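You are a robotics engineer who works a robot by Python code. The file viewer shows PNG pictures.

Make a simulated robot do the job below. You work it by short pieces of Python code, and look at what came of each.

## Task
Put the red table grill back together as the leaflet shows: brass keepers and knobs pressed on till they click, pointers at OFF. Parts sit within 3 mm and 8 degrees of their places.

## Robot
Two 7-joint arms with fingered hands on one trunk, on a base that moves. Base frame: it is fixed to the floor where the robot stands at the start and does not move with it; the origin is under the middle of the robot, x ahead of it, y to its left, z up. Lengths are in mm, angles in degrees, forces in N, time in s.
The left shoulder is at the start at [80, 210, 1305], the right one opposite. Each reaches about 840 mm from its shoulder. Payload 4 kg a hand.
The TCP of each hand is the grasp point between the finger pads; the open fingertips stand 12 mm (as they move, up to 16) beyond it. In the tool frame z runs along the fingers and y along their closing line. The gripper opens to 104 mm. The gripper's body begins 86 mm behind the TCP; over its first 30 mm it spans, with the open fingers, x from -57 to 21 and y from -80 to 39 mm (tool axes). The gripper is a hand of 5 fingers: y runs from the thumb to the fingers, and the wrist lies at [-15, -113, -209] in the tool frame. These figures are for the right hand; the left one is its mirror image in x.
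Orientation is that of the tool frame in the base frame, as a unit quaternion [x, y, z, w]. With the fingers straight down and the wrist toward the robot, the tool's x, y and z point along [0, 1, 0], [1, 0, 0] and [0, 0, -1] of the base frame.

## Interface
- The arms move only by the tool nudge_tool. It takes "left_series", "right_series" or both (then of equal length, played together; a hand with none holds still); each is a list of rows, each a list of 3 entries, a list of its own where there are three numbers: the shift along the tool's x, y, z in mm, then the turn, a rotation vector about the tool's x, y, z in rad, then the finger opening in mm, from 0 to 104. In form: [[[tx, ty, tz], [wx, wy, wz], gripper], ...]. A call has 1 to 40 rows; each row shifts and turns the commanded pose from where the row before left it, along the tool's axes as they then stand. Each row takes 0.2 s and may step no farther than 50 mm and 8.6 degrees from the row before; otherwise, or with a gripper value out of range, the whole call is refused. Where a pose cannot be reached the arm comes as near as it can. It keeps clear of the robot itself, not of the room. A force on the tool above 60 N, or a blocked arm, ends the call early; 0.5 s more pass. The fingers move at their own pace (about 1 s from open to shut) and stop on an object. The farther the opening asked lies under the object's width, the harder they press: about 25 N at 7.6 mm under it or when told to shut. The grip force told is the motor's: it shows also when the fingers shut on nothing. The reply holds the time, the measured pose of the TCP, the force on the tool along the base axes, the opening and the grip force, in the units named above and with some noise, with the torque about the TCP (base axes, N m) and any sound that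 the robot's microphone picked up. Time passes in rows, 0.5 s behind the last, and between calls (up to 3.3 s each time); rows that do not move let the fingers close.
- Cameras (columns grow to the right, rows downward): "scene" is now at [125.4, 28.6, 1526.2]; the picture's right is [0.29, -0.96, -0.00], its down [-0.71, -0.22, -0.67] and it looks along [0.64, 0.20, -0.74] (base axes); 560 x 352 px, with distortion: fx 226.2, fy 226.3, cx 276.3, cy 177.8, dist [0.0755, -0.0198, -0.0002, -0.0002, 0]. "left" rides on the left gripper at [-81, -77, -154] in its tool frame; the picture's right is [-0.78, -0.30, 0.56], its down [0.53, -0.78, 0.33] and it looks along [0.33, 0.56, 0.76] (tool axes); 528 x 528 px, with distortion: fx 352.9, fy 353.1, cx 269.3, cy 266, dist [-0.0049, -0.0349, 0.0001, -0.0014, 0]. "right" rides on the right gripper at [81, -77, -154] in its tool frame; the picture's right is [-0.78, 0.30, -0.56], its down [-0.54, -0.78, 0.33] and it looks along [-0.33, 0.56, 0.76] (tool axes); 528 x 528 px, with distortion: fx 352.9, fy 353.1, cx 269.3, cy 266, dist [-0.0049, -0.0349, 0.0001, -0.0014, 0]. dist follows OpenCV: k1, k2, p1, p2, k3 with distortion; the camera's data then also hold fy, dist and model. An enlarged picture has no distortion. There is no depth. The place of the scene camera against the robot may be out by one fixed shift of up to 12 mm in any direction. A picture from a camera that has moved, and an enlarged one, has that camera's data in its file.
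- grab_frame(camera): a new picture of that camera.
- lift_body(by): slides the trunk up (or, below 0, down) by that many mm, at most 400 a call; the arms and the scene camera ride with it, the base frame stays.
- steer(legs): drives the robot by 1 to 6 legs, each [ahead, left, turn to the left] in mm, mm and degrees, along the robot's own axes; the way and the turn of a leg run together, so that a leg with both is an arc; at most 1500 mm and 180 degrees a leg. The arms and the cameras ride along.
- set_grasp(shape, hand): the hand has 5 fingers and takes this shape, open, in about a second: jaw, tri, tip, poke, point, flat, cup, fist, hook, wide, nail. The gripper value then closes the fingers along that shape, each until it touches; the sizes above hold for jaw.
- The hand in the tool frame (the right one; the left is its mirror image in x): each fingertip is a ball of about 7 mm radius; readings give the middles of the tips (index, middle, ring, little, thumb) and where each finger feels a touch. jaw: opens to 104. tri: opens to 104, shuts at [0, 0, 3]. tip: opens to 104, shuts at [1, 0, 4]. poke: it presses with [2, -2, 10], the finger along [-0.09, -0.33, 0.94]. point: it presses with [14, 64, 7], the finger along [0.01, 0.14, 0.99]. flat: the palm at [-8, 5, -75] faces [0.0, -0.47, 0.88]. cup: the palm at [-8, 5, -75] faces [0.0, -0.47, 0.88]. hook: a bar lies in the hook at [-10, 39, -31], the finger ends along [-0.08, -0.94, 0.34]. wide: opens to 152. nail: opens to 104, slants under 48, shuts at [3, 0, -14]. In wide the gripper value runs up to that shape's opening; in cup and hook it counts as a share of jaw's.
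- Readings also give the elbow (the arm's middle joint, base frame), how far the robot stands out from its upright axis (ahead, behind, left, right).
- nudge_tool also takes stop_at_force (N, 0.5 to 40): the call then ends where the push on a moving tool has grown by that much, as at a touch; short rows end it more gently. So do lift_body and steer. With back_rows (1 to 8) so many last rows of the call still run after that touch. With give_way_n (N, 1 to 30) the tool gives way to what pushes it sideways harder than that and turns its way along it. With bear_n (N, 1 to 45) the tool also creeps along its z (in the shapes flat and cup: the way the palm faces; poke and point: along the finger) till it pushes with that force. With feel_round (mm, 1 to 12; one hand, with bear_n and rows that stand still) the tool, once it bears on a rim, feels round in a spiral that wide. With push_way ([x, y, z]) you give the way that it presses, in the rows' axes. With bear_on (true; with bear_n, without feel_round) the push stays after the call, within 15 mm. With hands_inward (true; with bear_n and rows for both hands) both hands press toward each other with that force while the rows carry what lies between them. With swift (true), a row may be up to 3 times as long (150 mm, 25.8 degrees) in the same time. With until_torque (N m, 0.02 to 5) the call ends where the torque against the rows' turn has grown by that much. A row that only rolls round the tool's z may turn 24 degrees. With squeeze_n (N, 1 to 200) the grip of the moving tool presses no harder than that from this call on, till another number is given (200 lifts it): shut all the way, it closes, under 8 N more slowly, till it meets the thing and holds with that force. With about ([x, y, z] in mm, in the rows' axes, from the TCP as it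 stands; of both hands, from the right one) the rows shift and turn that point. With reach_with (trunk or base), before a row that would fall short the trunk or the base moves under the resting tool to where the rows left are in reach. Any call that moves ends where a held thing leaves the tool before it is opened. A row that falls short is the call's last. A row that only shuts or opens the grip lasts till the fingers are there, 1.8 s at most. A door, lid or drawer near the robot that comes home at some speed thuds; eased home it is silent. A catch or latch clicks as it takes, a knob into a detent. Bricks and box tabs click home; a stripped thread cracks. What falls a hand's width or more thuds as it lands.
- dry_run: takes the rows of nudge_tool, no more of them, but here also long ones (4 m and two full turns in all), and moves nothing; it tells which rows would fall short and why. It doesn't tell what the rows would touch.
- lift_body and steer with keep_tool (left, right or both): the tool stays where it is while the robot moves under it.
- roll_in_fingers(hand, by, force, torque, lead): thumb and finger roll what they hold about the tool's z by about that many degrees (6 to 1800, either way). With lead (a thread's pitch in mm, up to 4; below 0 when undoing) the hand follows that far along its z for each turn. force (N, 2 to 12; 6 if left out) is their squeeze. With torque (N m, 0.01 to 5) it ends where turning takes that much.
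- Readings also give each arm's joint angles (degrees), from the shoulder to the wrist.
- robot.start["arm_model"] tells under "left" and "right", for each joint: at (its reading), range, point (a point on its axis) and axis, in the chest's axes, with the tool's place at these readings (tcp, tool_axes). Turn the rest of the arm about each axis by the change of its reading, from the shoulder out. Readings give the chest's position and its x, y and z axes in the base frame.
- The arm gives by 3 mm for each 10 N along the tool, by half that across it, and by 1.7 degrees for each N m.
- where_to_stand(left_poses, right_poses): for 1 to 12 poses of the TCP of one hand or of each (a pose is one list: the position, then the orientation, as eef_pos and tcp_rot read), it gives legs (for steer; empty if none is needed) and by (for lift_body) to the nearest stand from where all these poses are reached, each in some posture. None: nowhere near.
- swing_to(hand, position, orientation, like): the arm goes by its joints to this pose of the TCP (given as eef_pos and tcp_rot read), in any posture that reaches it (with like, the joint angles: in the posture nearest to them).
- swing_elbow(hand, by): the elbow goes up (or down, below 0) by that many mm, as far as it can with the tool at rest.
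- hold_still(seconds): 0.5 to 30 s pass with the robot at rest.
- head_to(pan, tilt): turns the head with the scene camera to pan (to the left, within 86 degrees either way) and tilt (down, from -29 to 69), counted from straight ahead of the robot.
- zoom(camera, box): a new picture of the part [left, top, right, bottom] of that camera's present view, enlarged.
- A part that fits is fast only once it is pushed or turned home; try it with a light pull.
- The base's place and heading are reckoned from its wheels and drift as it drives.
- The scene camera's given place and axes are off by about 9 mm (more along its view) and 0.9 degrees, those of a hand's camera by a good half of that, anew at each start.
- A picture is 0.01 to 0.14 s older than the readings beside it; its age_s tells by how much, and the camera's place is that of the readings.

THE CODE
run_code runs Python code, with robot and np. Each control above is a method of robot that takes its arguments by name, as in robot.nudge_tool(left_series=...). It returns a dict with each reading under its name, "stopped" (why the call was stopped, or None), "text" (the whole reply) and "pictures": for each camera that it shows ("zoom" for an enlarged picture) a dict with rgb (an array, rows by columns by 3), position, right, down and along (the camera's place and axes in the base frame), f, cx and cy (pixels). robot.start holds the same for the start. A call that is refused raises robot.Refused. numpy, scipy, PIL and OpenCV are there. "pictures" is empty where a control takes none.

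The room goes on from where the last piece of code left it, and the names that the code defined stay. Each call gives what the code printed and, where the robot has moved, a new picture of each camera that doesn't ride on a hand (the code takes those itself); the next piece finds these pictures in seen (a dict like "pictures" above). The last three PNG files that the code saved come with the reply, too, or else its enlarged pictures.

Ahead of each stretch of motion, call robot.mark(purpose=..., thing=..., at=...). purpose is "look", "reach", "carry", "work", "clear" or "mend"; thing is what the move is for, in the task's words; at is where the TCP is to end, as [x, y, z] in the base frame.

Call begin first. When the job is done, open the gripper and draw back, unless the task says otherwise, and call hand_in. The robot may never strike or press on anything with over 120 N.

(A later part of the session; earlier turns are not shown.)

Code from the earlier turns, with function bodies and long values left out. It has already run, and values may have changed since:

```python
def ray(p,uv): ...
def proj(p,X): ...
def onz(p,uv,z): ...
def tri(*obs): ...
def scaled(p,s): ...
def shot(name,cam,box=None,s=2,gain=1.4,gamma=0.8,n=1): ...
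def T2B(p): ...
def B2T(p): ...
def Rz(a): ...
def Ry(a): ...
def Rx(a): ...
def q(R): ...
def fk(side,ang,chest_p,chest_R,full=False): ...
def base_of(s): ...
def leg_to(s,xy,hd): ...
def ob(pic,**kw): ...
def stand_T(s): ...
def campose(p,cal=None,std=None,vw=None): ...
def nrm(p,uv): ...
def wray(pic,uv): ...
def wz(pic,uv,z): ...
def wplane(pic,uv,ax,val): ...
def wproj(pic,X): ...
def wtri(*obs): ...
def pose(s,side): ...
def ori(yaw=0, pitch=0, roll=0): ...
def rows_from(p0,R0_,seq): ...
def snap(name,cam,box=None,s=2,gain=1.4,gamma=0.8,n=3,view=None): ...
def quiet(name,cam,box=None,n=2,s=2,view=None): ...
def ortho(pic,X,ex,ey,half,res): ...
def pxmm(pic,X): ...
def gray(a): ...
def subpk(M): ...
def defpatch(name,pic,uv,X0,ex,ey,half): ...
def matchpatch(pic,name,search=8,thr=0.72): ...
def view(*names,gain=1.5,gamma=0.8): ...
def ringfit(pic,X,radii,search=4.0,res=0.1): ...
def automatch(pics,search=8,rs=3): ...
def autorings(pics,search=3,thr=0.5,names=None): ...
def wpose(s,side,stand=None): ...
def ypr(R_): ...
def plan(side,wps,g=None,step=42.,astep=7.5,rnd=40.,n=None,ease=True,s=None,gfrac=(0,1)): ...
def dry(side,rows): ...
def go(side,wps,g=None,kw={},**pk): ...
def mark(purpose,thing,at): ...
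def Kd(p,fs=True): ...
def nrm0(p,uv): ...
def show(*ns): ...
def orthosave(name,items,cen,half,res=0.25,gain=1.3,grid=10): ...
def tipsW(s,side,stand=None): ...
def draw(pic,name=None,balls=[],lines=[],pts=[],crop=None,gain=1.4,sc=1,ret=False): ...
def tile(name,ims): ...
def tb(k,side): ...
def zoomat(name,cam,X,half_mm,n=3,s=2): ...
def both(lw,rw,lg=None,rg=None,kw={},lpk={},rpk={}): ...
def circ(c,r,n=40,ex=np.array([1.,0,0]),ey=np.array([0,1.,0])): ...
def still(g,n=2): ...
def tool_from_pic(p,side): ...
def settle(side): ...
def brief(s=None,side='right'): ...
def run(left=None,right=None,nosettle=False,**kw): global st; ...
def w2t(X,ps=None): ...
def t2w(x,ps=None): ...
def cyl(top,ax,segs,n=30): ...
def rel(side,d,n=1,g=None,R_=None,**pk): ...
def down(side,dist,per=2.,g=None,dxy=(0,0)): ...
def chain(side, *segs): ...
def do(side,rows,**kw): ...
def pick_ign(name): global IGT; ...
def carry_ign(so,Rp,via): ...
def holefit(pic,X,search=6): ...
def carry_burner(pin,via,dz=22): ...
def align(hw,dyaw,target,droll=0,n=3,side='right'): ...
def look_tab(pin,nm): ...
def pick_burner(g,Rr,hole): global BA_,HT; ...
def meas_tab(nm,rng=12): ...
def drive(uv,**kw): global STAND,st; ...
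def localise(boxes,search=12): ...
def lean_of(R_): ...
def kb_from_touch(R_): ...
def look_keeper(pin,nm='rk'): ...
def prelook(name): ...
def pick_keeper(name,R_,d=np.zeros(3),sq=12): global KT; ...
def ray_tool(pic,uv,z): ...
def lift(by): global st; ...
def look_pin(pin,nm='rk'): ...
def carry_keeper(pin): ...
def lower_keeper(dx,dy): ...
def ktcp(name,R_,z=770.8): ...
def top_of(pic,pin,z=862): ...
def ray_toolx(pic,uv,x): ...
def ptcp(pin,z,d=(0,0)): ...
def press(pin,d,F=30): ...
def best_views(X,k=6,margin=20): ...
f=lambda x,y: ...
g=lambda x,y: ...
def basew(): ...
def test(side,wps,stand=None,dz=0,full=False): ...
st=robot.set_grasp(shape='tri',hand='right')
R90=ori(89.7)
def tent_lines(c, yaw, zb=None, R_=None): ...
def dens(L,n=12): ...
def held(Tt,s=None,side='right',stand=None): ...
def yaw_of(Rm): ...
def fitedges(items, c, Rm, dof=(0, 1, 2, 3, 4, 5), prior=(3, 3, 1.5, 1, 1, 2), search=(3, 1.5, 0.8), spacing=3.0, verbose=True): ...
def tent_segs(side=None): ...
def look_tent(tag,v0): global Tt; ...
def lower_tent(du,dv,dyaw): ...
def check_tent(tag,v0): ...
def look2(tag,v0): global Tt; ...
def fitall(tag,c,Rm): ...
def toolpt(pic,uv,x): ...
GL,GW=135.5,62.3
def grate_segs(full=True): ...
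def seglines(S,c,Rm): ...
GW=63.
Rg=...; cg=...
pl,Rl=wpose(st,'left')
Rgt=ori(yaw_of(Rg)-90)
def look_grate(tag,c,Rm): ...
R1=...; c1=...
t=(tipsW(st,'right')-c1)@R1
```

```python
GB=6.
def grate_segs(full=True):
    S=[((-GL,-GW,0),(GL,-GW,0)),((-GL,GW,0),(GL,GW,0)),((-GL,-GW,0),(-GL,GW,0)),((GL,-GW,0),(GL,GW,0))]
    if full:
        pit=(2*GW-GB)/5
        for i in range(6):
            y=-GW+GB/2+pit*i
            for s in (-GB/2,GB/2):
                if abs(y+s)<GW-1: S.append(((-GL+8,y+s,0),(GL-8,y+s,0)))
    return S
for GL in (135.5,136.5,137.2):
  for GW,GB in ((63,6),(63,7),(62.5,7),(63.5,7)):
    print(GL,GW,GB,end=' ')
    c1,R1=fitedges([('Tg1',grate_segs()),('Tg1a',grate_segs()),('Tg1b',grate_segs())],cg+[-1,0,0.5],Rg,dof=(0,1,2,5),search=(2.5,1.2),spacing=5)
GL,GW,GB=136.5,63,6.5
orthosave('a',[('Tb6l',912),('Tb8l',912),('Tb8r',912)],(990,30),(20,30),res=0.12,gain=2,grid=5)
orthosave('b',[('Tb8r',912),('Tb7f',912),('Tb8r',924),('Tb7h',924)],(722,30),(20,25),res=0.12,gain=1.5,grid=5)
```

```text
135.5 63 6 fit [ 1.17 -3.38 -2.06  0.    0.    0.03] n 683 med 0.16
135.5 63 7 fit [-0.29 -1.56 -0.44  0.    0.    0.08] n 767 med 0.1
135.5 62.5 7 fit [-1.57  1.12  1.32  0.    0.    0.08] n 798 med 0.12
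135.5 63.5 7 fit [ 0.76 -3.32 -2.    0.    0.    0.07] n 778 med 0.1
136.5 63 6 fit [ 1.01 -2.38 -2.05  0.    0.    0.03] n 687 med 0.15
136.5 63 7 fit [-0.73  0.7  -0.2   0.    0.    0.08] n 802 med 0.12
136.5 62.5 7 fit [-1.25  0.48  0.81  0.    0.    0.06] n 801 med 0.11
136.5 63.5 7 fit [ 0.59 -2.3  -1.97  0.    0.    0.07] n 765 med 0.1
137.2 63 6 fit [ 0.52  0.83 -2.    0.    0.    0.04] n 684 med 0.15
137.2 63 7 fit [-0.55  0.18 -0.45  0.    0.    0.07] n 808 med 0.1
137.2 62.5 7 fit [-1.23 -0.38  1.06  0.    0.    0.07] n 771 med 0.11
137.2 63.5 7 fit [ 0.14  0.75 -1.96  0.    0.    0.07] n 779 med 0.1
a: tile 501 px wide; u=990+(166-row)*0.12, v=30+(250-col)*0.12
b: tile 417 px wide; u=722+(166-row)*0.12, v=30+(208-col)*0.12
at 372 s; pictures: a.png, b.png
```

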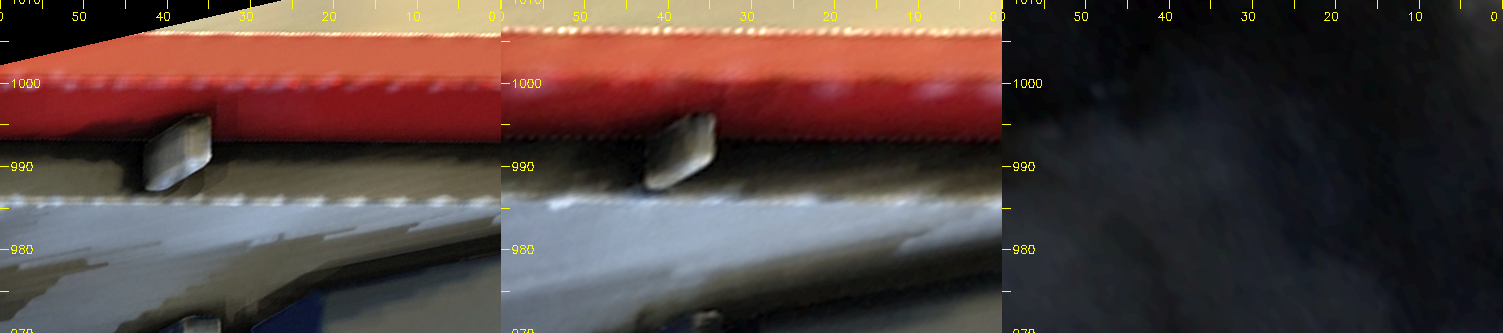

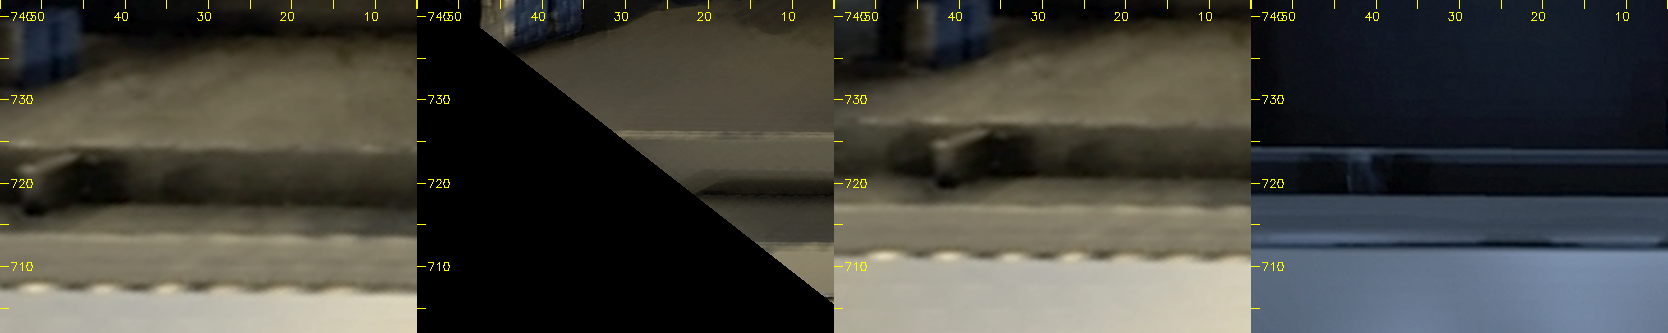

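```python
GL,GW,GB=136.,62.5,7.
c1,R1=fitedges([('Tg1',grate_segs()),('Tg1a',grate_segs()),('Tg1b',grate_segs())],cg+[-1.3,0.5,1.5],Rg,dof=(0,1,2,5),search=(2,1.2),spacing=5); print(c1,yaw_of(R1))
t=(tipsW(st,'right')-c1)@R1; print('tips in grate frame',t[[0,1,4]].round(1).tolist())
off=((t[0]+t[1])/2+t[4])/2; print(off)
d=R1@np.array([-off[0],-off[1],0])*0.7
h=off[2]+3.0
rows=rel('right',[d[0],d[1],-(h-10)],n=2,ease=False)+down('right',10,2)
run(right=rows,stop_at_force=6)
t=(tipsW(st,'right')-c1)@R1; print('tips in grate frame',t[[0,1,4]].round(1).tolist())
zoomat('Tg2','right',c1,75); draw('Tg2',balls=tb('Tg2','right'),gain=2.5)
```

```text
fit [-1.12  0.28  0.1   0.    0.    0.07] n 799 med 0.11
[ 935.52 -402.04  799.04] 98.35385240249373
tips in grate frame [[6.9, -48.6, 13.4], [-10.5, -49.4, 12.9], [-2.6, 45.5, 13.8]]
[-2.2  -1.75 13.5 ]
t=374.2 stop= | right W=[ 939.1 -401.7  801.1] ypr=[8.2 0.4 0.2] F=[-0.7  0.6  1.3] tq=[-0.04 -0.08  0.01] w=80.1 gf=0.0 J=[13, -18, 7, 101, 24, -52, -37] elb=[ 548. -327. 1021.]
   + right_touch : [None, [-8.1, 55.6, 3.4], None, None, [3.6, -55.7, 2.9]]
tips in grate frame [[8.7, -50.1, -1.4], [-7.6, -50.0, -2.5], [0.1, 44.1, -1.3]]
at 374 s; pictures: scene, Tg2.png
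```

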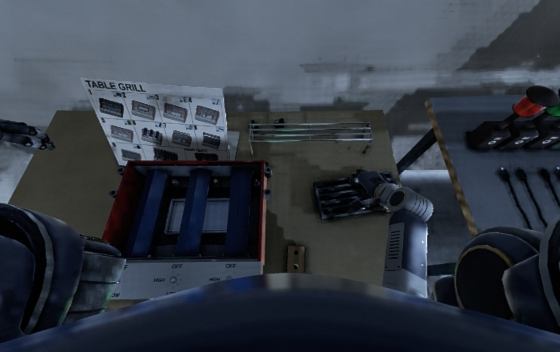

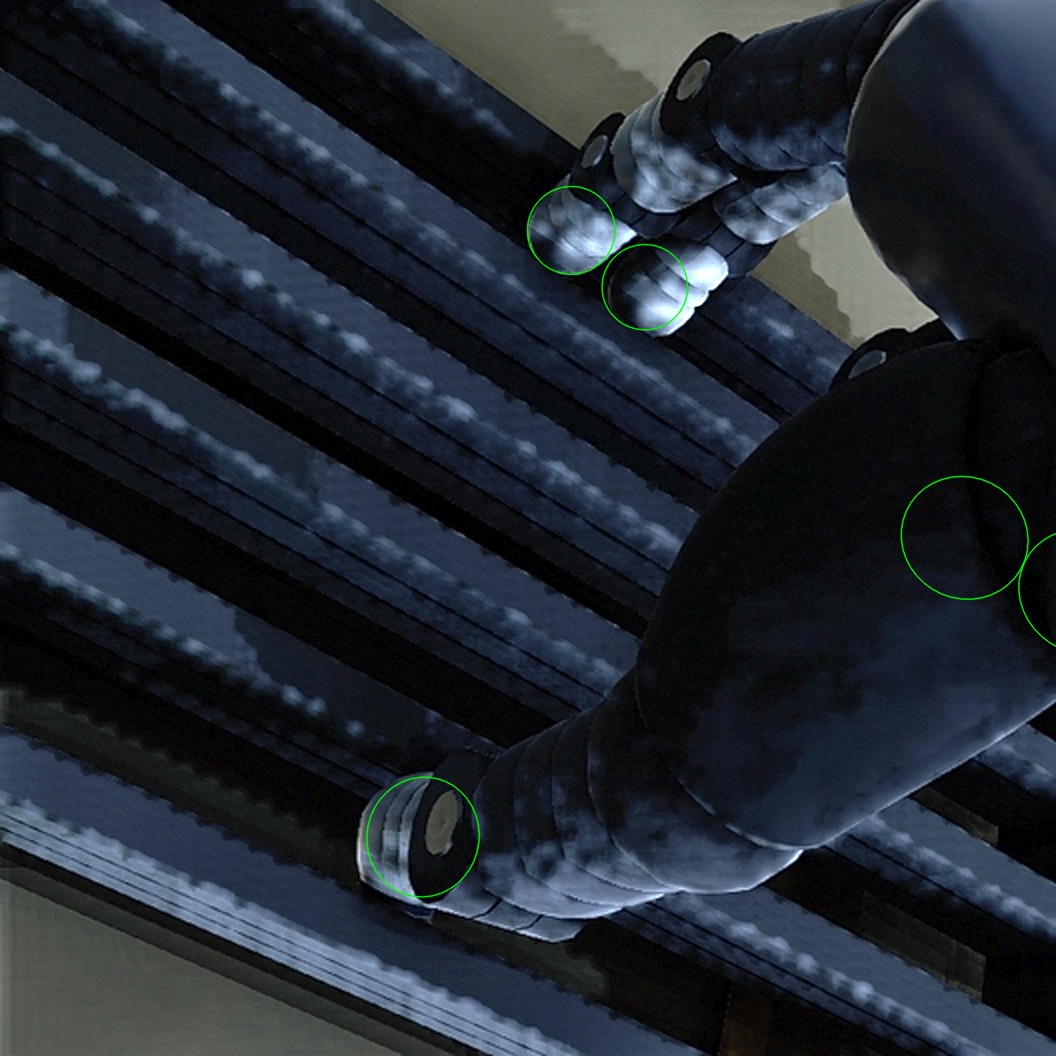

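```python
run(right=rel('right',[-0.5,0,-3.2],n=2,ease=False,g=76.5,gfrac=(0,0.5))+still(62,5),squeeze_n=14)
print(st['right_fingertips'])
quiet('Tg3','right',None,n=3)
c1,R1=fitedges([('Tg3',grate_segs())],c1+[2,0,-1],R1,dof=(0,1,2,5),search=(3,2,1.2),spacing=4); print(c1,yaw_of(R1))
t=(tipsW(st,'right')-c1)@R1; print('tips in grate frame',t[[0,1,4]].round(1).tolist())
draw('Tg3',lines=seglines(grate_segs(),c1,R1),gain=2)
```

```text
t=376.0 stop= | right W=[ 938.6 -403.2  799.5] ypr=[8.1 0.4 0. ] F=[-0.5  0.3  4.7] tq=[ 0.03 -0.03  0.01] w=72.1 gf=14.2 J=[13, -18, 7, 100, 24, -51, -38] elb=[ 548. -327. 1021.]
   + right_touch : [[8.8, 38.3, 3.8], [-9.4, 39.5, 2.6], None, None, [-0.4, -39.2, 2.8]]
[[8.9, 43.3, 4.8], [-8.8, 43.3, 2.3], [-24.7, -5.2, -64.3], [-37.4, -6.6, -70.2], [-0.7, -43.6, 3.3]]
fit [-0.12 -0.27  1.11  0.    0.   -0.05] n 553 med 0.1
[ 937.4  -402.31  799.15] 98.29957972669017
tips in grate frame [[7.7, -44.4, -4.2], [-10.0, -44.4, -1.7], [-1.6, 42.5, -3.3]]
at 376 s; pictures: scene, Tg3.png
```

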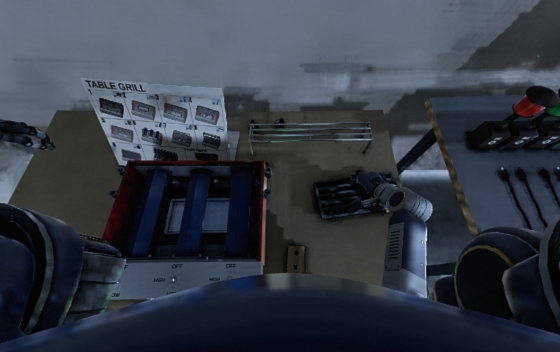

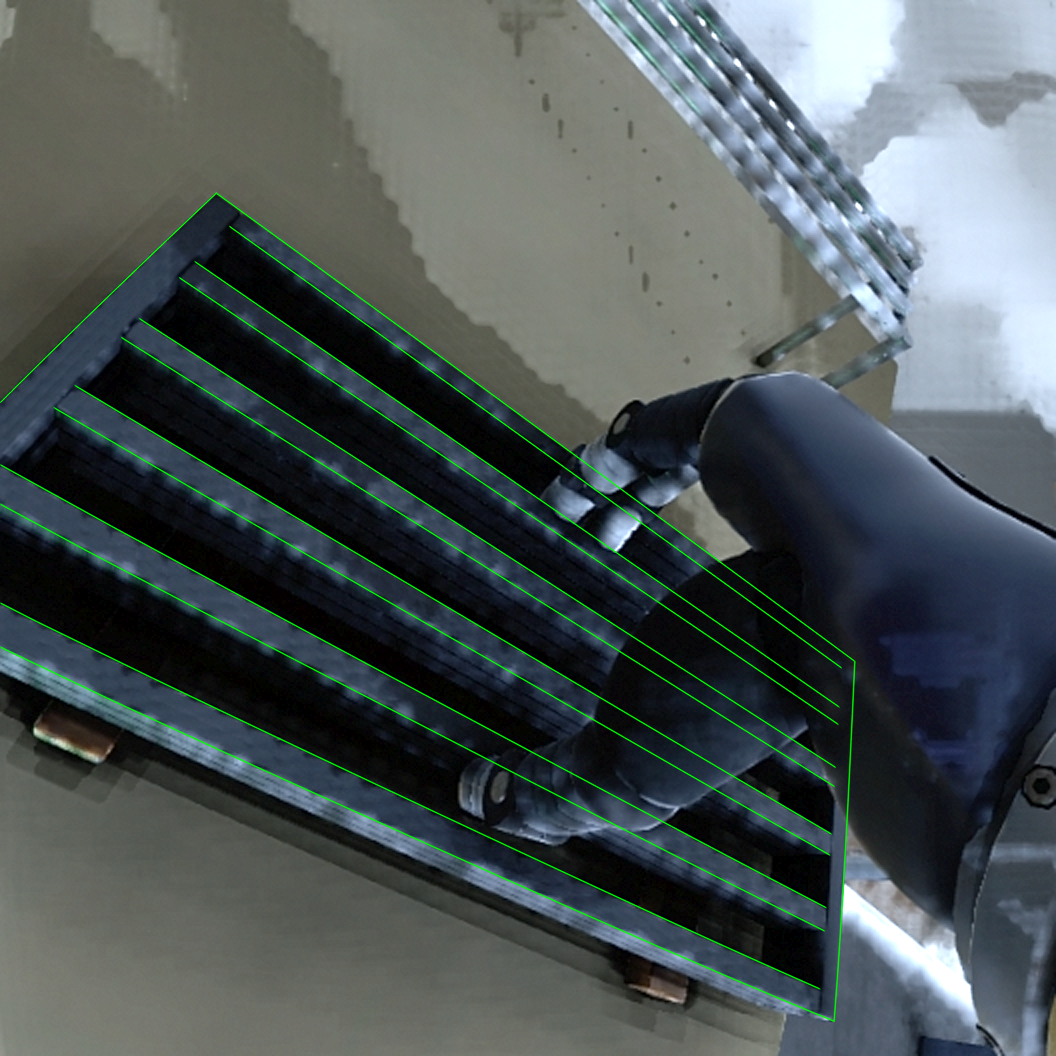

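```python
p,R_=wpose(st,'right'); Tg=(R_.T@(c1-p),R_.T@R1@Rz(180)); print(Tg[0])
mark('carry','grate 1 of 3',(856,238,921))
go('right',[(p+[0,0,45],R_)],n=7)
print(st['right_fingertips'])
quiet('Tg4','right',None,n=3); c,Rm=held(Tg)
c,Rm=fitedges([('Tg4',grate_segs())],c,Rm,prior=(1,1,2,2,1,1),search=(3,2,1.2),spacing=4); print(c,yaw_of(Rm),Rm[2])
draw('Tg4',lines=seglines(grate_segs(),c,Rm),gain=2)
```

```text
[ 1.07 -1.09  0.29]
t=377.8 stop= | right W=[ 937.8 -402.7  841.8] ypr=[8.2 0.1 0.2] F=[ 0.  -0.3 -7.5] tq=[-0.01  0.   -0.01] w=72.2 gf=13.8 J=[14, -17, 7, 109, 22, -59, -34] elb=[ 548. -327. 1021.]
   + right_touch : [[8.5, 37.7, 3.8], [-8.3, 37.0, 3.7], None, None, [0.5, -39.3, 2.9]]
[[8.4, 42.9, 3.9], [-9.0, 42.9, 4.3], [-24.7, -5.2, -64.3], [-37.4, -6.6, -70.2], [1.5, -45.3, 3.1]]
fit [-0.07 -0.04 -1.48 -0.77  0.09 -0.12] n 554 med 0.13
[ 936.5  -401.87  840.05] -81.76336765820547 [ 0.01 -0.01  1.  ]
at 378 s; pictures: scene, Tg4.png
```

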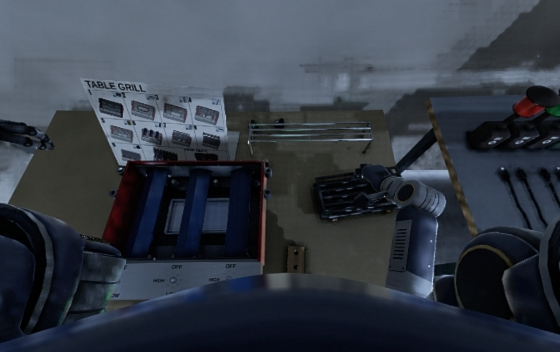

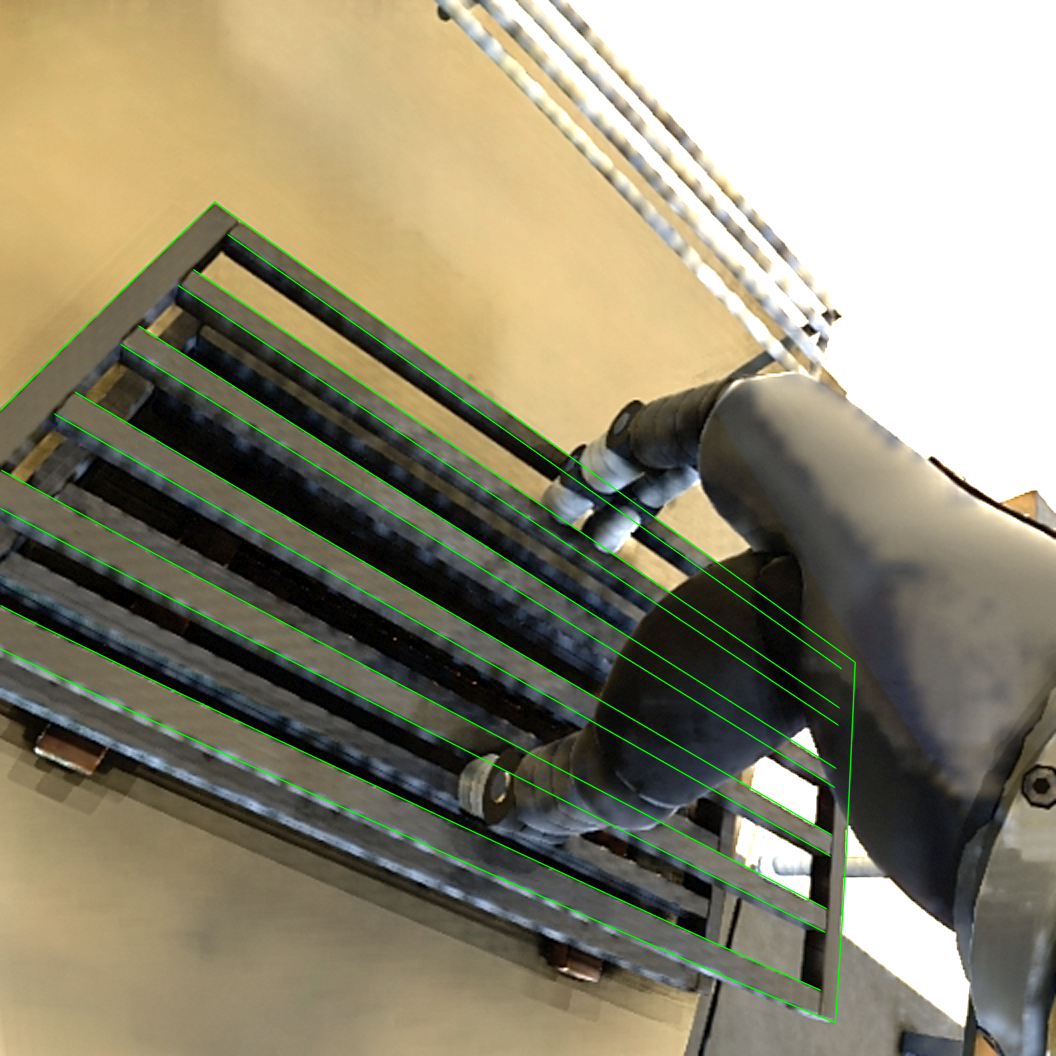

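```python
p,R_=wpose(st,'right'); Tg=(R_.T@(c-p),R_.T@Rm); print(Tg[0])
run(right=still(62,5),squeeze_n=18); print(st['right_fingertips'])
quiet('Tg5','right',None,n=3); c,Rm=held(Tg)
c,Rm=fitedges([('Tg5',grate_segs())],c,Rm,prior=(1,1,2,2,1,1),search=(2,1.2),spacing=4); print(c,yaw_of(Rm),Rm[2])
p,R_=wpose(st,'right'); Tg=(R_.T@(c-p),R_.T@Rm); print(Tg[0])
tgtL=np.array([856.6,237.6,920.5]); Rt=Rz(-0.3)@Tg[1].T; pt=tgtL-Rt@Tg[0]; print(pt,ypr(Rt))
rows=plan('right',[((935,-385,930),ori(14)),((915,-270,975),ori(40)),((880,-20,975),ori(78)),((pt[0],215,965),Rt),(pt+[0,0,22],Rt)],step=30,astep=6,rnd=40); print(len(rows),dry('right',rows))
```

```text
[ 1.03 -1.16  1.77]
t=378.9 stop= | right W=[ 938.  -402.8  841.7] ypr=[8.2 0.1 0.2] F=[ 0.1  0.3 -8.2] tq=[ 0.    0.   -0.01] w=71.9 gf=18.1 J=[14, -17, 7, 109, 22, -59, -34] elb=[ 548. -327. 1021.]
   + right_touch : [[10.2, 38.0, 3.6], [-9.3, 37.8, 3.9], None, None, [0.8, -39.4, 3.3]]
[[9.2, 43.3, 3.5], [-9.0, 42.9, 4.3], [-24.7, -5.2, -64.3], [-37.4, -6.6, -70.2], [0.8, -43.9, 3.3]]
fit [ 0.1  -0.03 -0.06 -0.02 -0.08 -0.03] n 559 med 0.14
[ 936.84 -401.95  839.91] -81.79658829509108 [ 0.01 -0.01  1.  ]
[ 0.98 -1.07  1.83]
[857.61 238.65 922.32] [89.67  0.5   0.82]
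27 every row is in reach
at 379 s; pictures: scene
```

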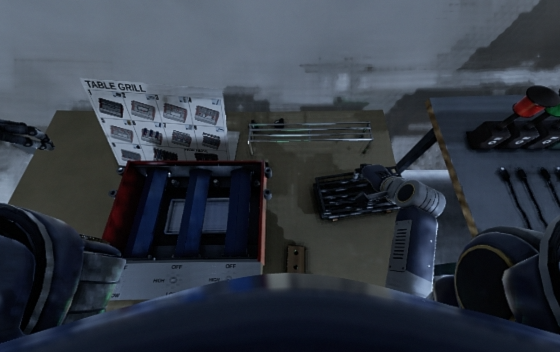

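```python
run(right=rows)
def recess(v0):
    f=lambda u,v,z:np.array([u+(v-30)*0.0052,v-(u-856)*0.0052,z])
    return [np.array([f(718,-87.3,924),f(718,302.2,924),f(993.2,302.2,924),f(993.2,-87.3,924),f(718,-87.3,924)])]
def look_seat(tag,v0):
    global Tg
    quiet(tag+'r','right',None,n=3); zoomat(tag+'s','scene',np.array([760,v0,925.]),85,n=4); zoomat(tag+'l','left',np.array([940,v0+10,925.]),100)
    c,Rm=held(Tg)
    c1,R1=fitedges([(tag+'r',grate_segs())],c,Rm,prior=(1,1,1,1,1,1),search=(2,1.2),spacing=4); print('hand',c1,yaw_of(R1),np.degrees(R1[2,:2]))
    p,R_=wpose(st,'right'); Tg=(R_.T@(c1-p),R_.T@R1); print(Tg[0])
    c2,R2=fitedges([(tag+'s',grate_segs()),(tag+'l',grate_segs())],c1,R1,dof=(0,1,2,5),search=(3,2,1.2),spacing=4); print('others',c2,yaw_of(R2))
    for k in 'rsl': draw(tag+k,lines=seglines(grate_segs(False),c2,R2)+dens(recess(v0),30),gain=2)
    return c1,R1,c2,R2
c1,R1,c2,R2=look_seat('Tg6',238)
```

```text
t=385.1 stop=stopped in row 27 (right hand): the held thing left the tool; the commanded pose is now the measured one | right W=[855.9 239.6 945.7] ypr=[89.7  0.5  0.9] F=[-0.7 -0.5  0.1] tq=[-0.02 -0.   -0.03] w=59.7 gf=0.0 J=[-56, 56, -27, 40, 35, -57, -20] elb=[ 794. -161. 1124.]
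fit [ 0.48 -0.41 -0.67  0.9   0.04 -0.07] n 283 med 0.14
hand [855.41 238.18 943.23] -0.30281642124512737 [-0.13  0.89]
[ 0.49 -1.48  2.49]
fit [-1.8   0.17 -0.41  0.    0.   -0.18] n 262 med 0.18
others [853.61 238.36 942.82] -0.4870272012487421
code25:14: RuntimeWarning: invalid value encountered in cast
  for L in lines: cv2.polylines(I,[(wproj(pic,np.array(L,float))*16).astype(np.int32)],False,(0,255,0),1,cv2.LINE_AA,4)
at 385 s; pictures: scene, Tg6r.png, Tg6s.png, Tg6l.png
```

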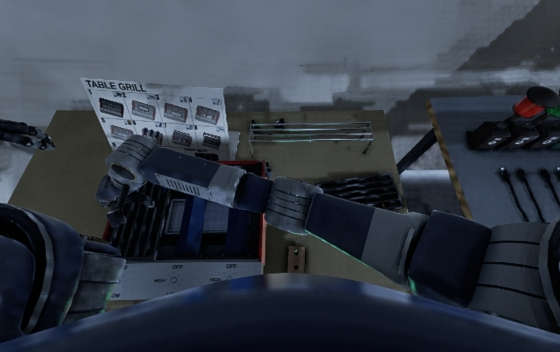

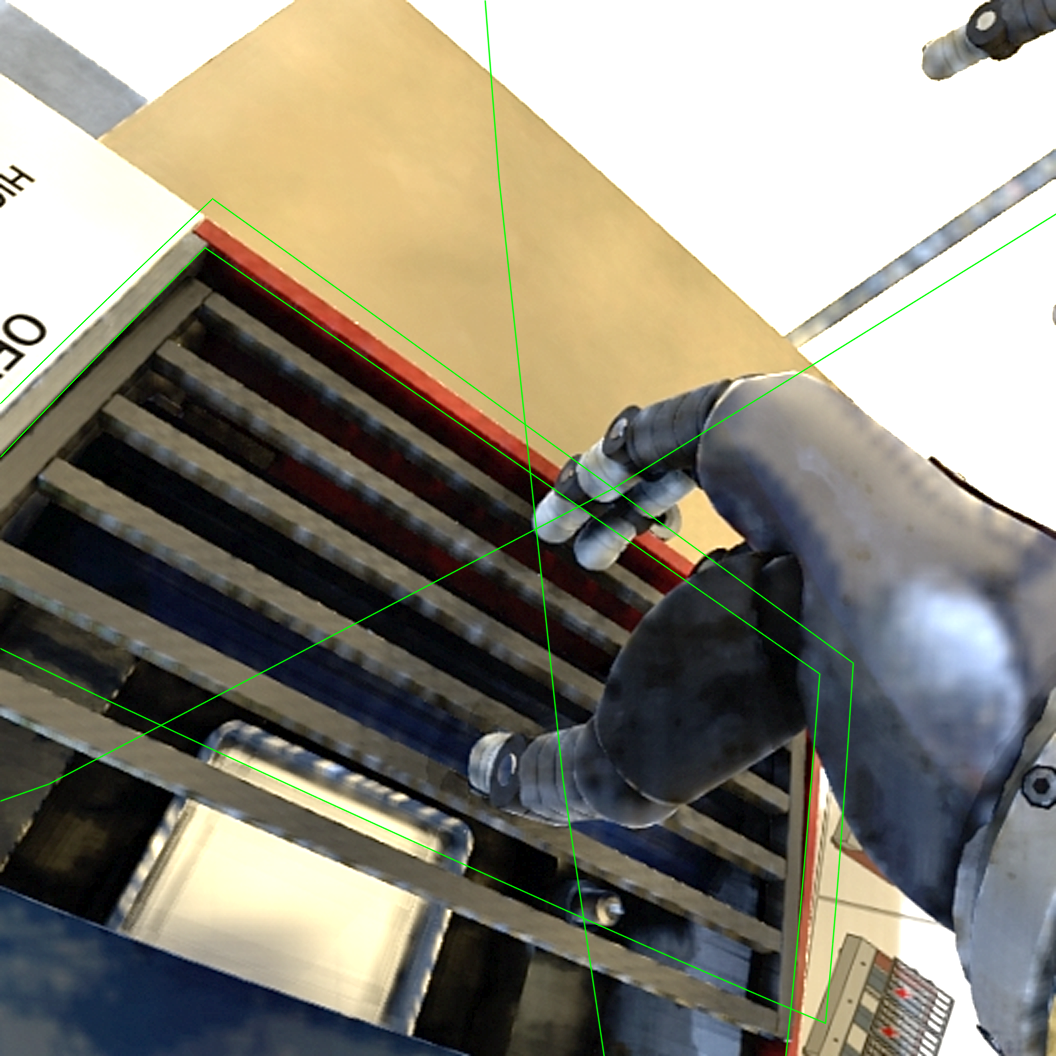

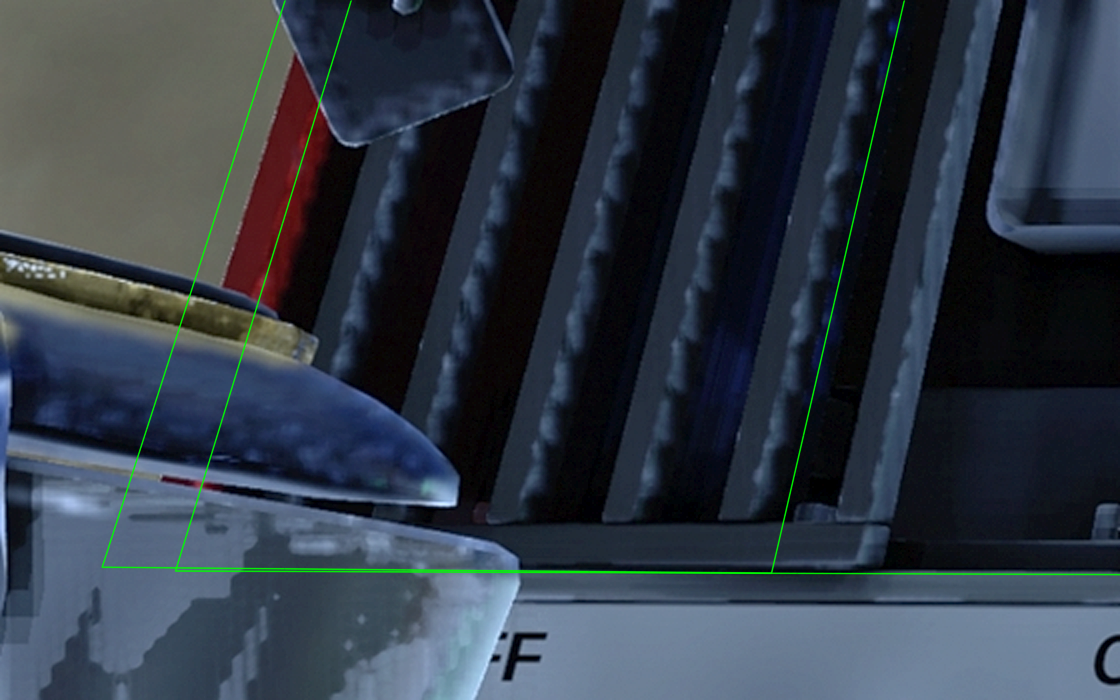

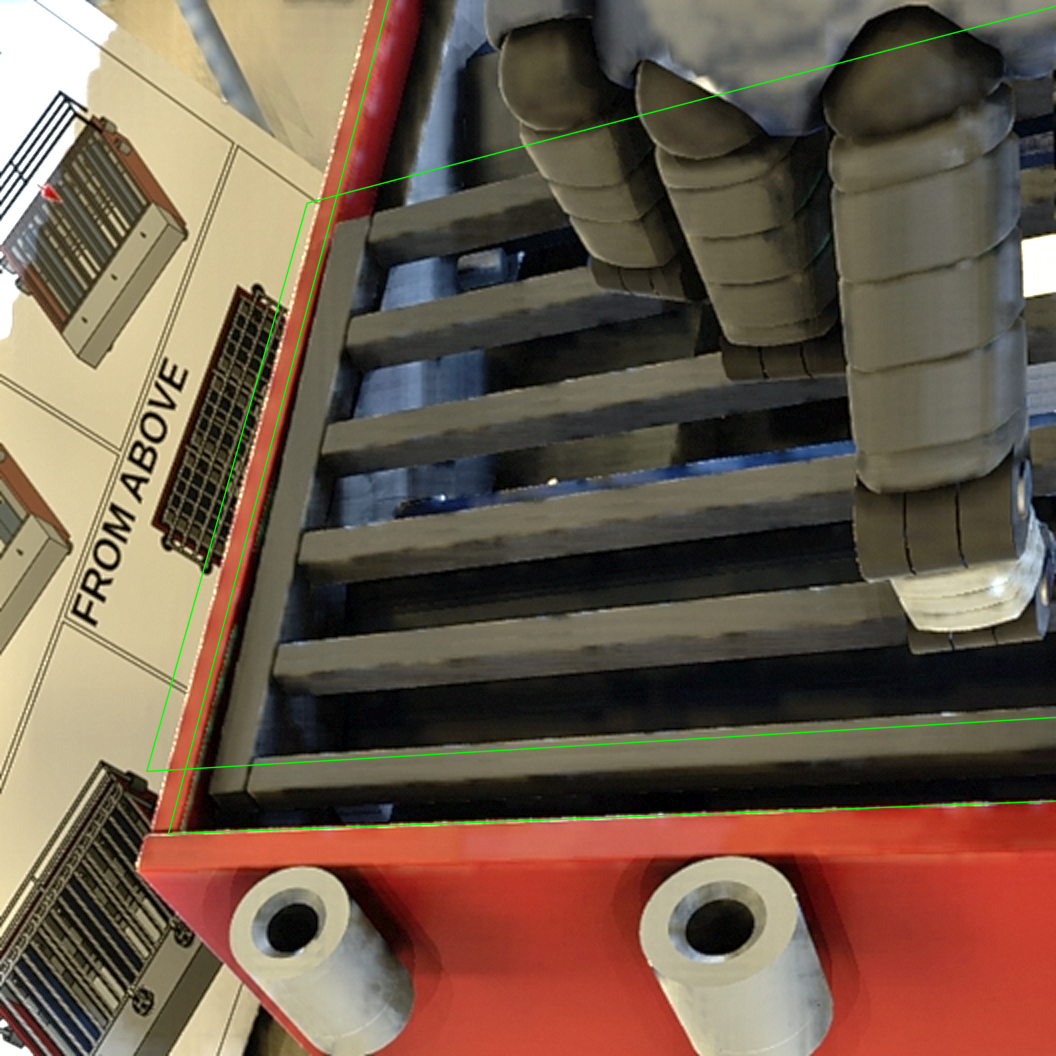

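```python
print(st['text'][:600])
def recess(v0=0):
    f=lambda u,v,z:np.array([u+(v-30)*0.0052,v-(u-856)*0.0052,z])
    return [np.array([f(718,max(v0-120,-87.3),924),f(718,302.2,924),f(993.2,302.2,924),f(993.2,max(v0-120,-87.3),924)])]
X=wtri(('Tg6l',(214,795)),('Tg6l',(214,795)))
print(wz('Tg6l',(213,795),921),wz('Tg6l',(334,227),928),wz('Tg6r',(203,280),921),wz('Tg6s',(868,527),928))
c2,R2=fitedges([('Tg6r',grate_segs()),('Tg6s',grate_segs()),('Tg6l',grate_segs())],(856,232,924.5),Rz(-0.3)@Rx(-3.5),prior=(3,5,3,3,1,2),search=(4,3,2,1.2),spacing=4); print(c2,yaw_of(R2),np.degrees(R2[2,:2]))
print([ (c2+R2@[a*GL,b*GW,0]).round(1).tolist() for a in(-1,1) for b in (-1,1)])
for k in 'rsl': draw('Tg6'+k,lines=seglines(grate_segs(),c2,R2),gain=2)
```

```text
clock: 385.1
left_eef_pos: [754.7, 706.8, 1052.3]
left_tcp_rot: [0.877, 0.481, 0.001, 0.0]
left_contact_force: [0.9, -0.4, 0.4]
left_wrist_torque: [0.01, -0.02, 0.01]
left_grip_width: 104.5
left_gripper_force: 0.0
left_shape: wide
left_fingertips: [[-5.4, 59.0, 2.6], [10.6, 58.9, 4.8], [27.5, 59.4, 1.2], [43.4, 55.6, -18.5], [0.2, -58.8, 1.9]]
left_joint angles: [81.9, 67.0, -41.6, 48.4, 77.6, -108.1, -89.6]
left_elbow: [545.4, 514.1, 1175.4]
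right_eef_pos: [745.2, 483.0, 945.7]
right_tcp_rot: [-0.15, 0.989, 0.003, -0.007]
right_contact_force: [-0.5, -0.7, 0.1]
right_wrist_torque: [-0.02, -0.0
[988.98 292.01 921.  ] [990.06 168.1  928.  ] [724.37 294.72 921.  ] [726.71 168.02 928.  ]
fit [-1.44 -1.4   0.3   0.34 -0.2  -0.07] n 1086 med 0.18
[854.56 230.6  924.8 ] -0.3715543172866262 [ 0.2  -3.16]
[[718.2, 169.1, 927.8], [719.0, 293.9, 920.9], [990.1, 167.3, 928.7], [991.0, 292.1, 921.8]]
at 385 s; pictures: Tg6r.png, Tg6s.png, Tg6l.png
```

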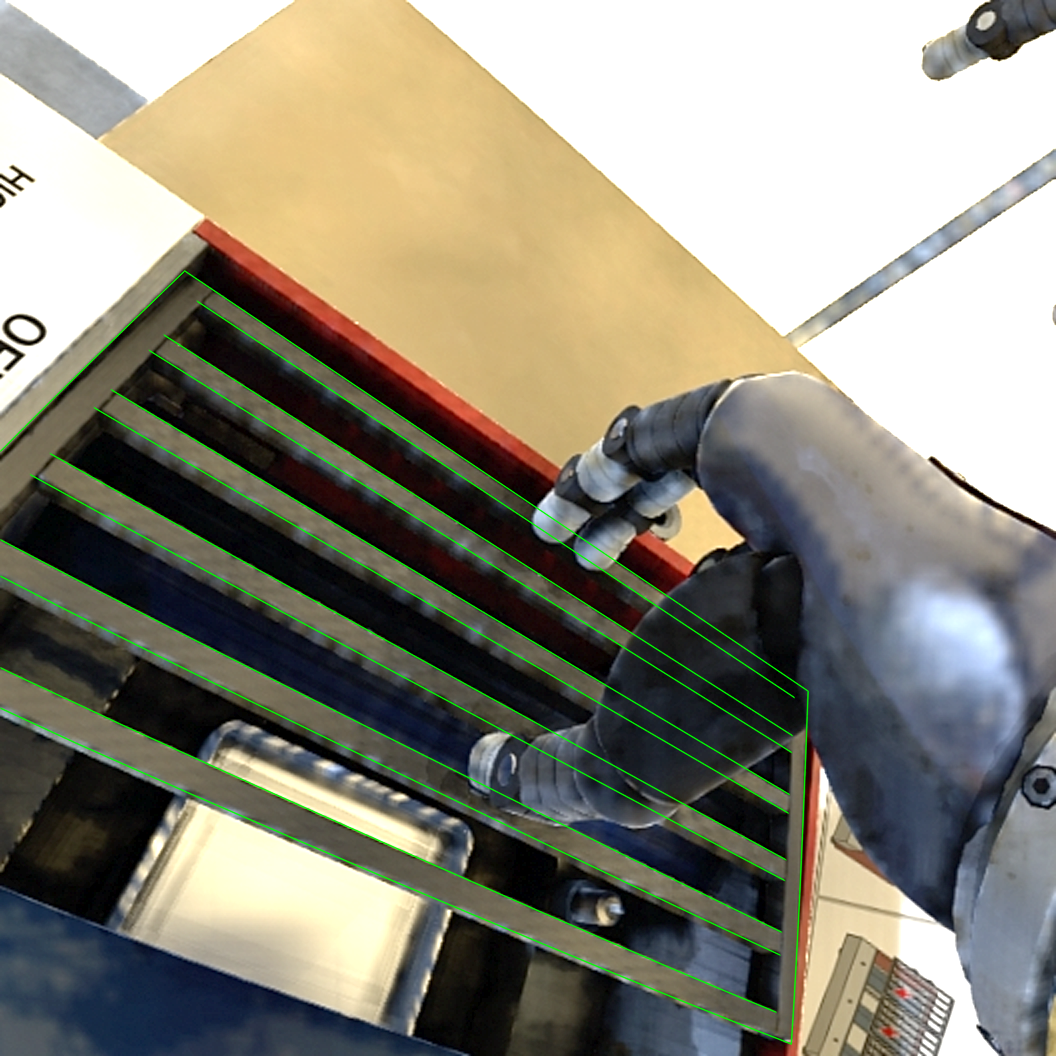

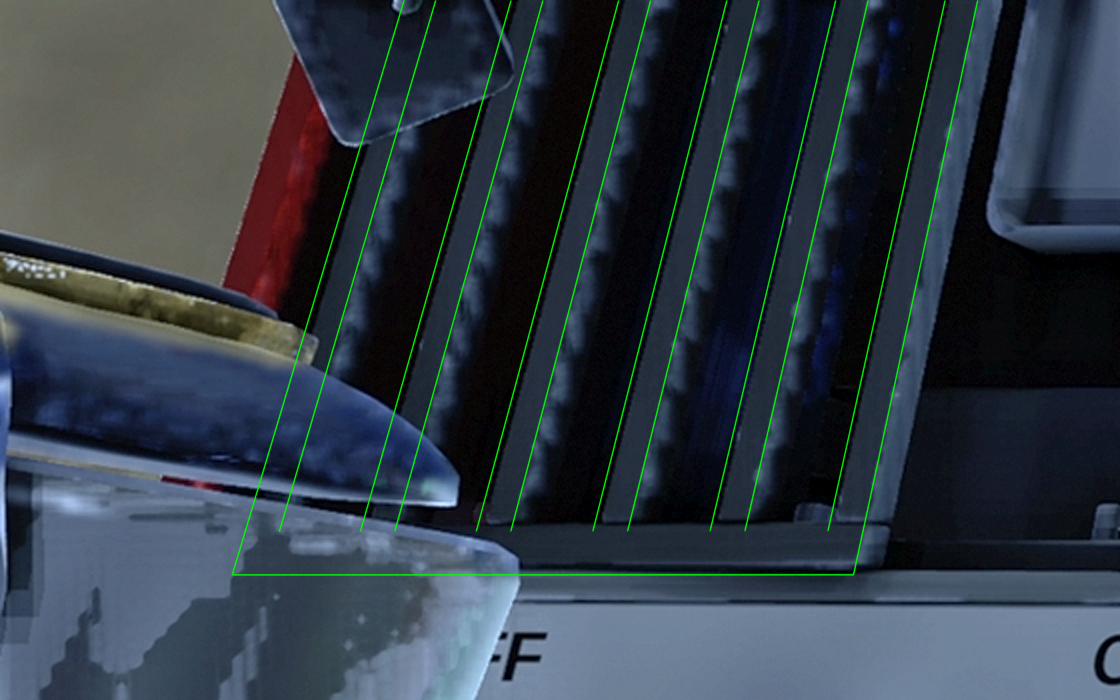

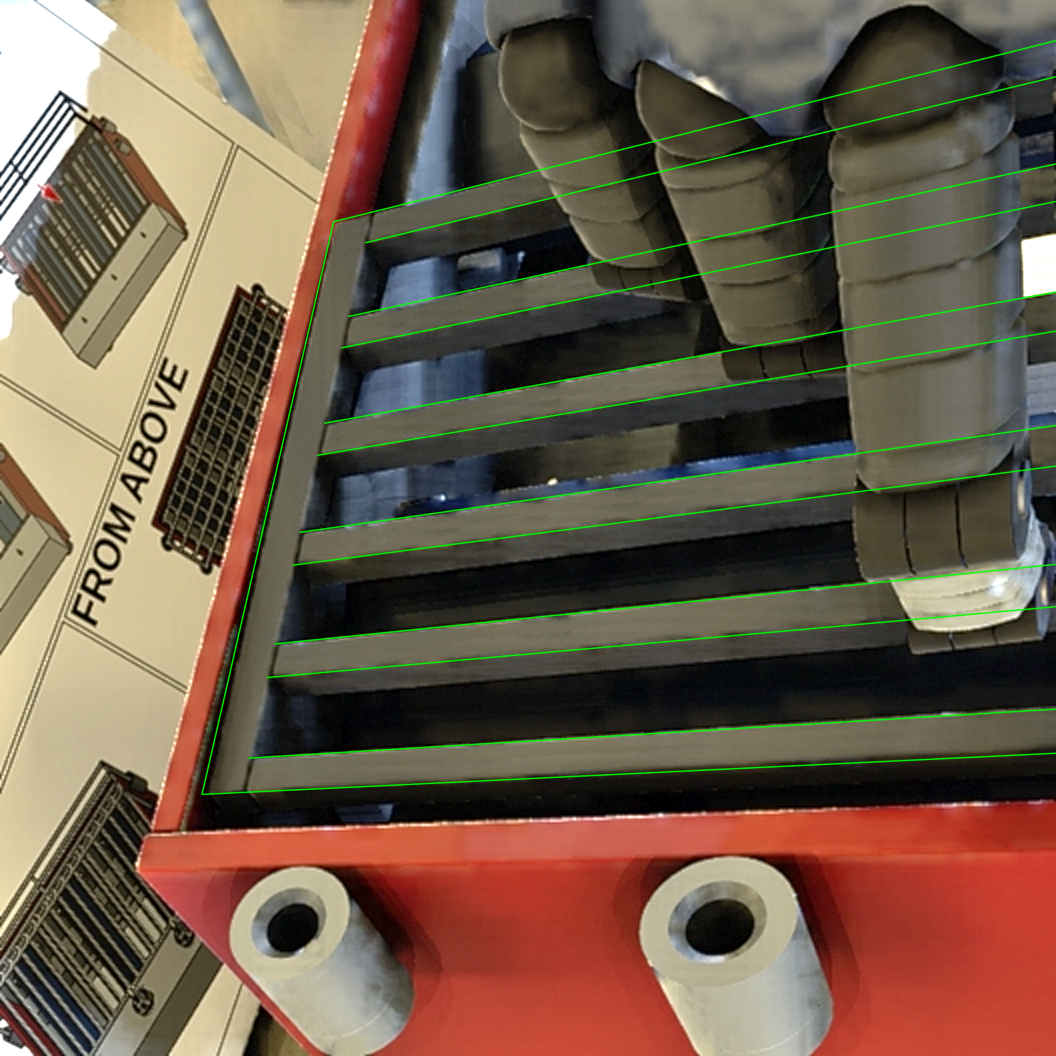

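```python
mark('mend','grate 1 of 3',(855,238,924))
GL=135.2
Rm_=ori(89.7,-2.5,0)
rows=chain('right',([((855.5,231.2,940),Rm_)],dict(n=4,g=79,gfrac=(0,0.5))),('still',79,1))
run(right=rows,squeeze_n=14)
t=(tipsW(st,'right')-c2)@R2; print('tips in grate frame',t[[0,1,4]].round(1).tolist())
off=((t[0]+t[1])/2+t[4])/2; print(off)
run(right=down('right',off[2]+2.0,2.2,dxy=(0,-0.6*off[1])),stop_at_force=4)
t=(tipsW(st,'right')-c2)@R2; print('tips in grate frame',t[[0,1,4]].round(1).tolist())
zoomat('Tg7','right',c2,75); draw('Tg7',balls=tb('Tg7','right'),gain=2,sc=0.7)
```

```text
t=386.3 stop= | right W=[855.1 231.2 939. ] ypr=[89.6 -2.3  0. ] F=[0.5 0.8 0.2] tq=[-0.01  0.    0.01] w=78.5 gf=0.0 J=[-56, 56, -28, 40, 34, -59, -19] elb=[ 793. -161. 1122.]
tips in grate frame [[-7.9, 44.8, 11.4], [9.1, 46.4, 11.4], [0.5, -47.6, 10.1]]
[ 0.57 -1.   10.75]
t=387.8 stop= | right W=[856.3 231.2 926.3] ypr=[89.7 -2.3 -0. ] F=[0.2 0.3 0.3] tq=[-0.02  0.02  0.  ] w=78.6 gf=0.0 J=[-57, 56, -28, 38, 34, -57, -20] elb=[ 792. -160. 1121.]
   + right_touch : [None, [-8.2, 55.0, 2.4], None, None, None]
tips in grate frame [[-6.7, 45.6, -1.4], [10.3, 47.2, -1.3], [1.8, -46.9, -2.6]]
at 388 s; pictures: scene, Tg7.png
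```

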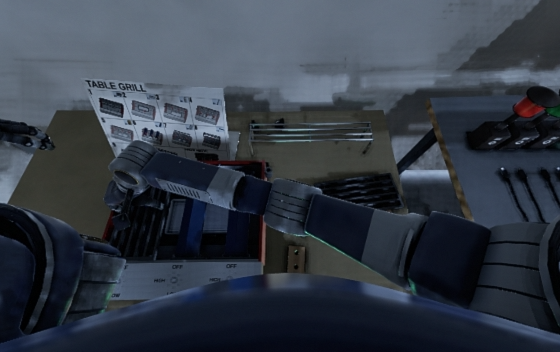

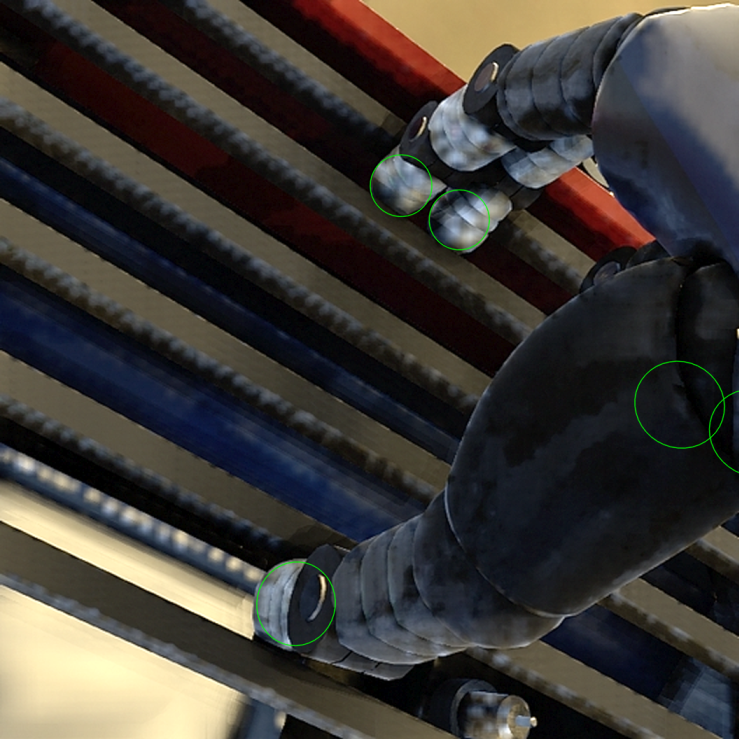

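```python
run(right=rel('right',[0,9.0,-1.5],n=6,ease=False),stop_at_force=12)
def fit_lying(tag,c,Rm,v0):
    quiet(tag+'r','right',None,n=3); zoomat(tag+'s','scene',np.array([760,v0,925.]),85,n=4); zoomat(tag+'l','left',np.array([940,v0+10,925.]),100)
    c2,R2=fitedges([(tag+k,grate_segs()) for k in 'rsl'],c,Rm,prior=(3,5,3,3,1,2),search=(4,3,2,1.2),spacing=4); print(c2,yaw_of(R2),np.degrees(R2[2,:2]))
    print([ (c2+R2@[a*GL,b*GW,0]).round(1).tolist() for a in(-1,1) for b in (-1,1)])
    tile('a',[draw(tag+k,lines=seglines(grate_segs(False),c2,R2),gain=2,ret=True,sc=0.75) for k in 'rl']); draw(tag+'s',lines=seglines(grate_segs(False),c2,R2),gain=3,sc=0.7)
    return c2,R2
c2,R2=fit_lying('Tg8',(855.5,237.5,921.5),Rz(-0.3),238)
```

```text
t=389.5 stop= | right W=[855.6 239.3 925.7] ypr=[89.6 -2.2  0. ] F=[-0.8 -2.   2.9] tq=[ 0.07 -0.    0.01] w=78.3 gf=0.0 J=[-58, 58, -28, 34, 35, -55, -21] elb=[ 789. -151. 1128.]
   + right_touch : [None, [-9.3, 55.2, 3.0], None, None, None]
fit [-0.07  0.52 -1.22  0.21 -0.32 -0.12] n 1088 med 0.2
[855.43 238.02 920.28] -0.41889998903861125 [0.32 0.21]
[[719.8, 176.5, 919.3], [720.7, 301.5, 919.7], [990.2, 174.5, 920.8], [991.1, 299.5, 921.3]]
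at 389 s; pictures: scene, a.png, Tg8s.png
```

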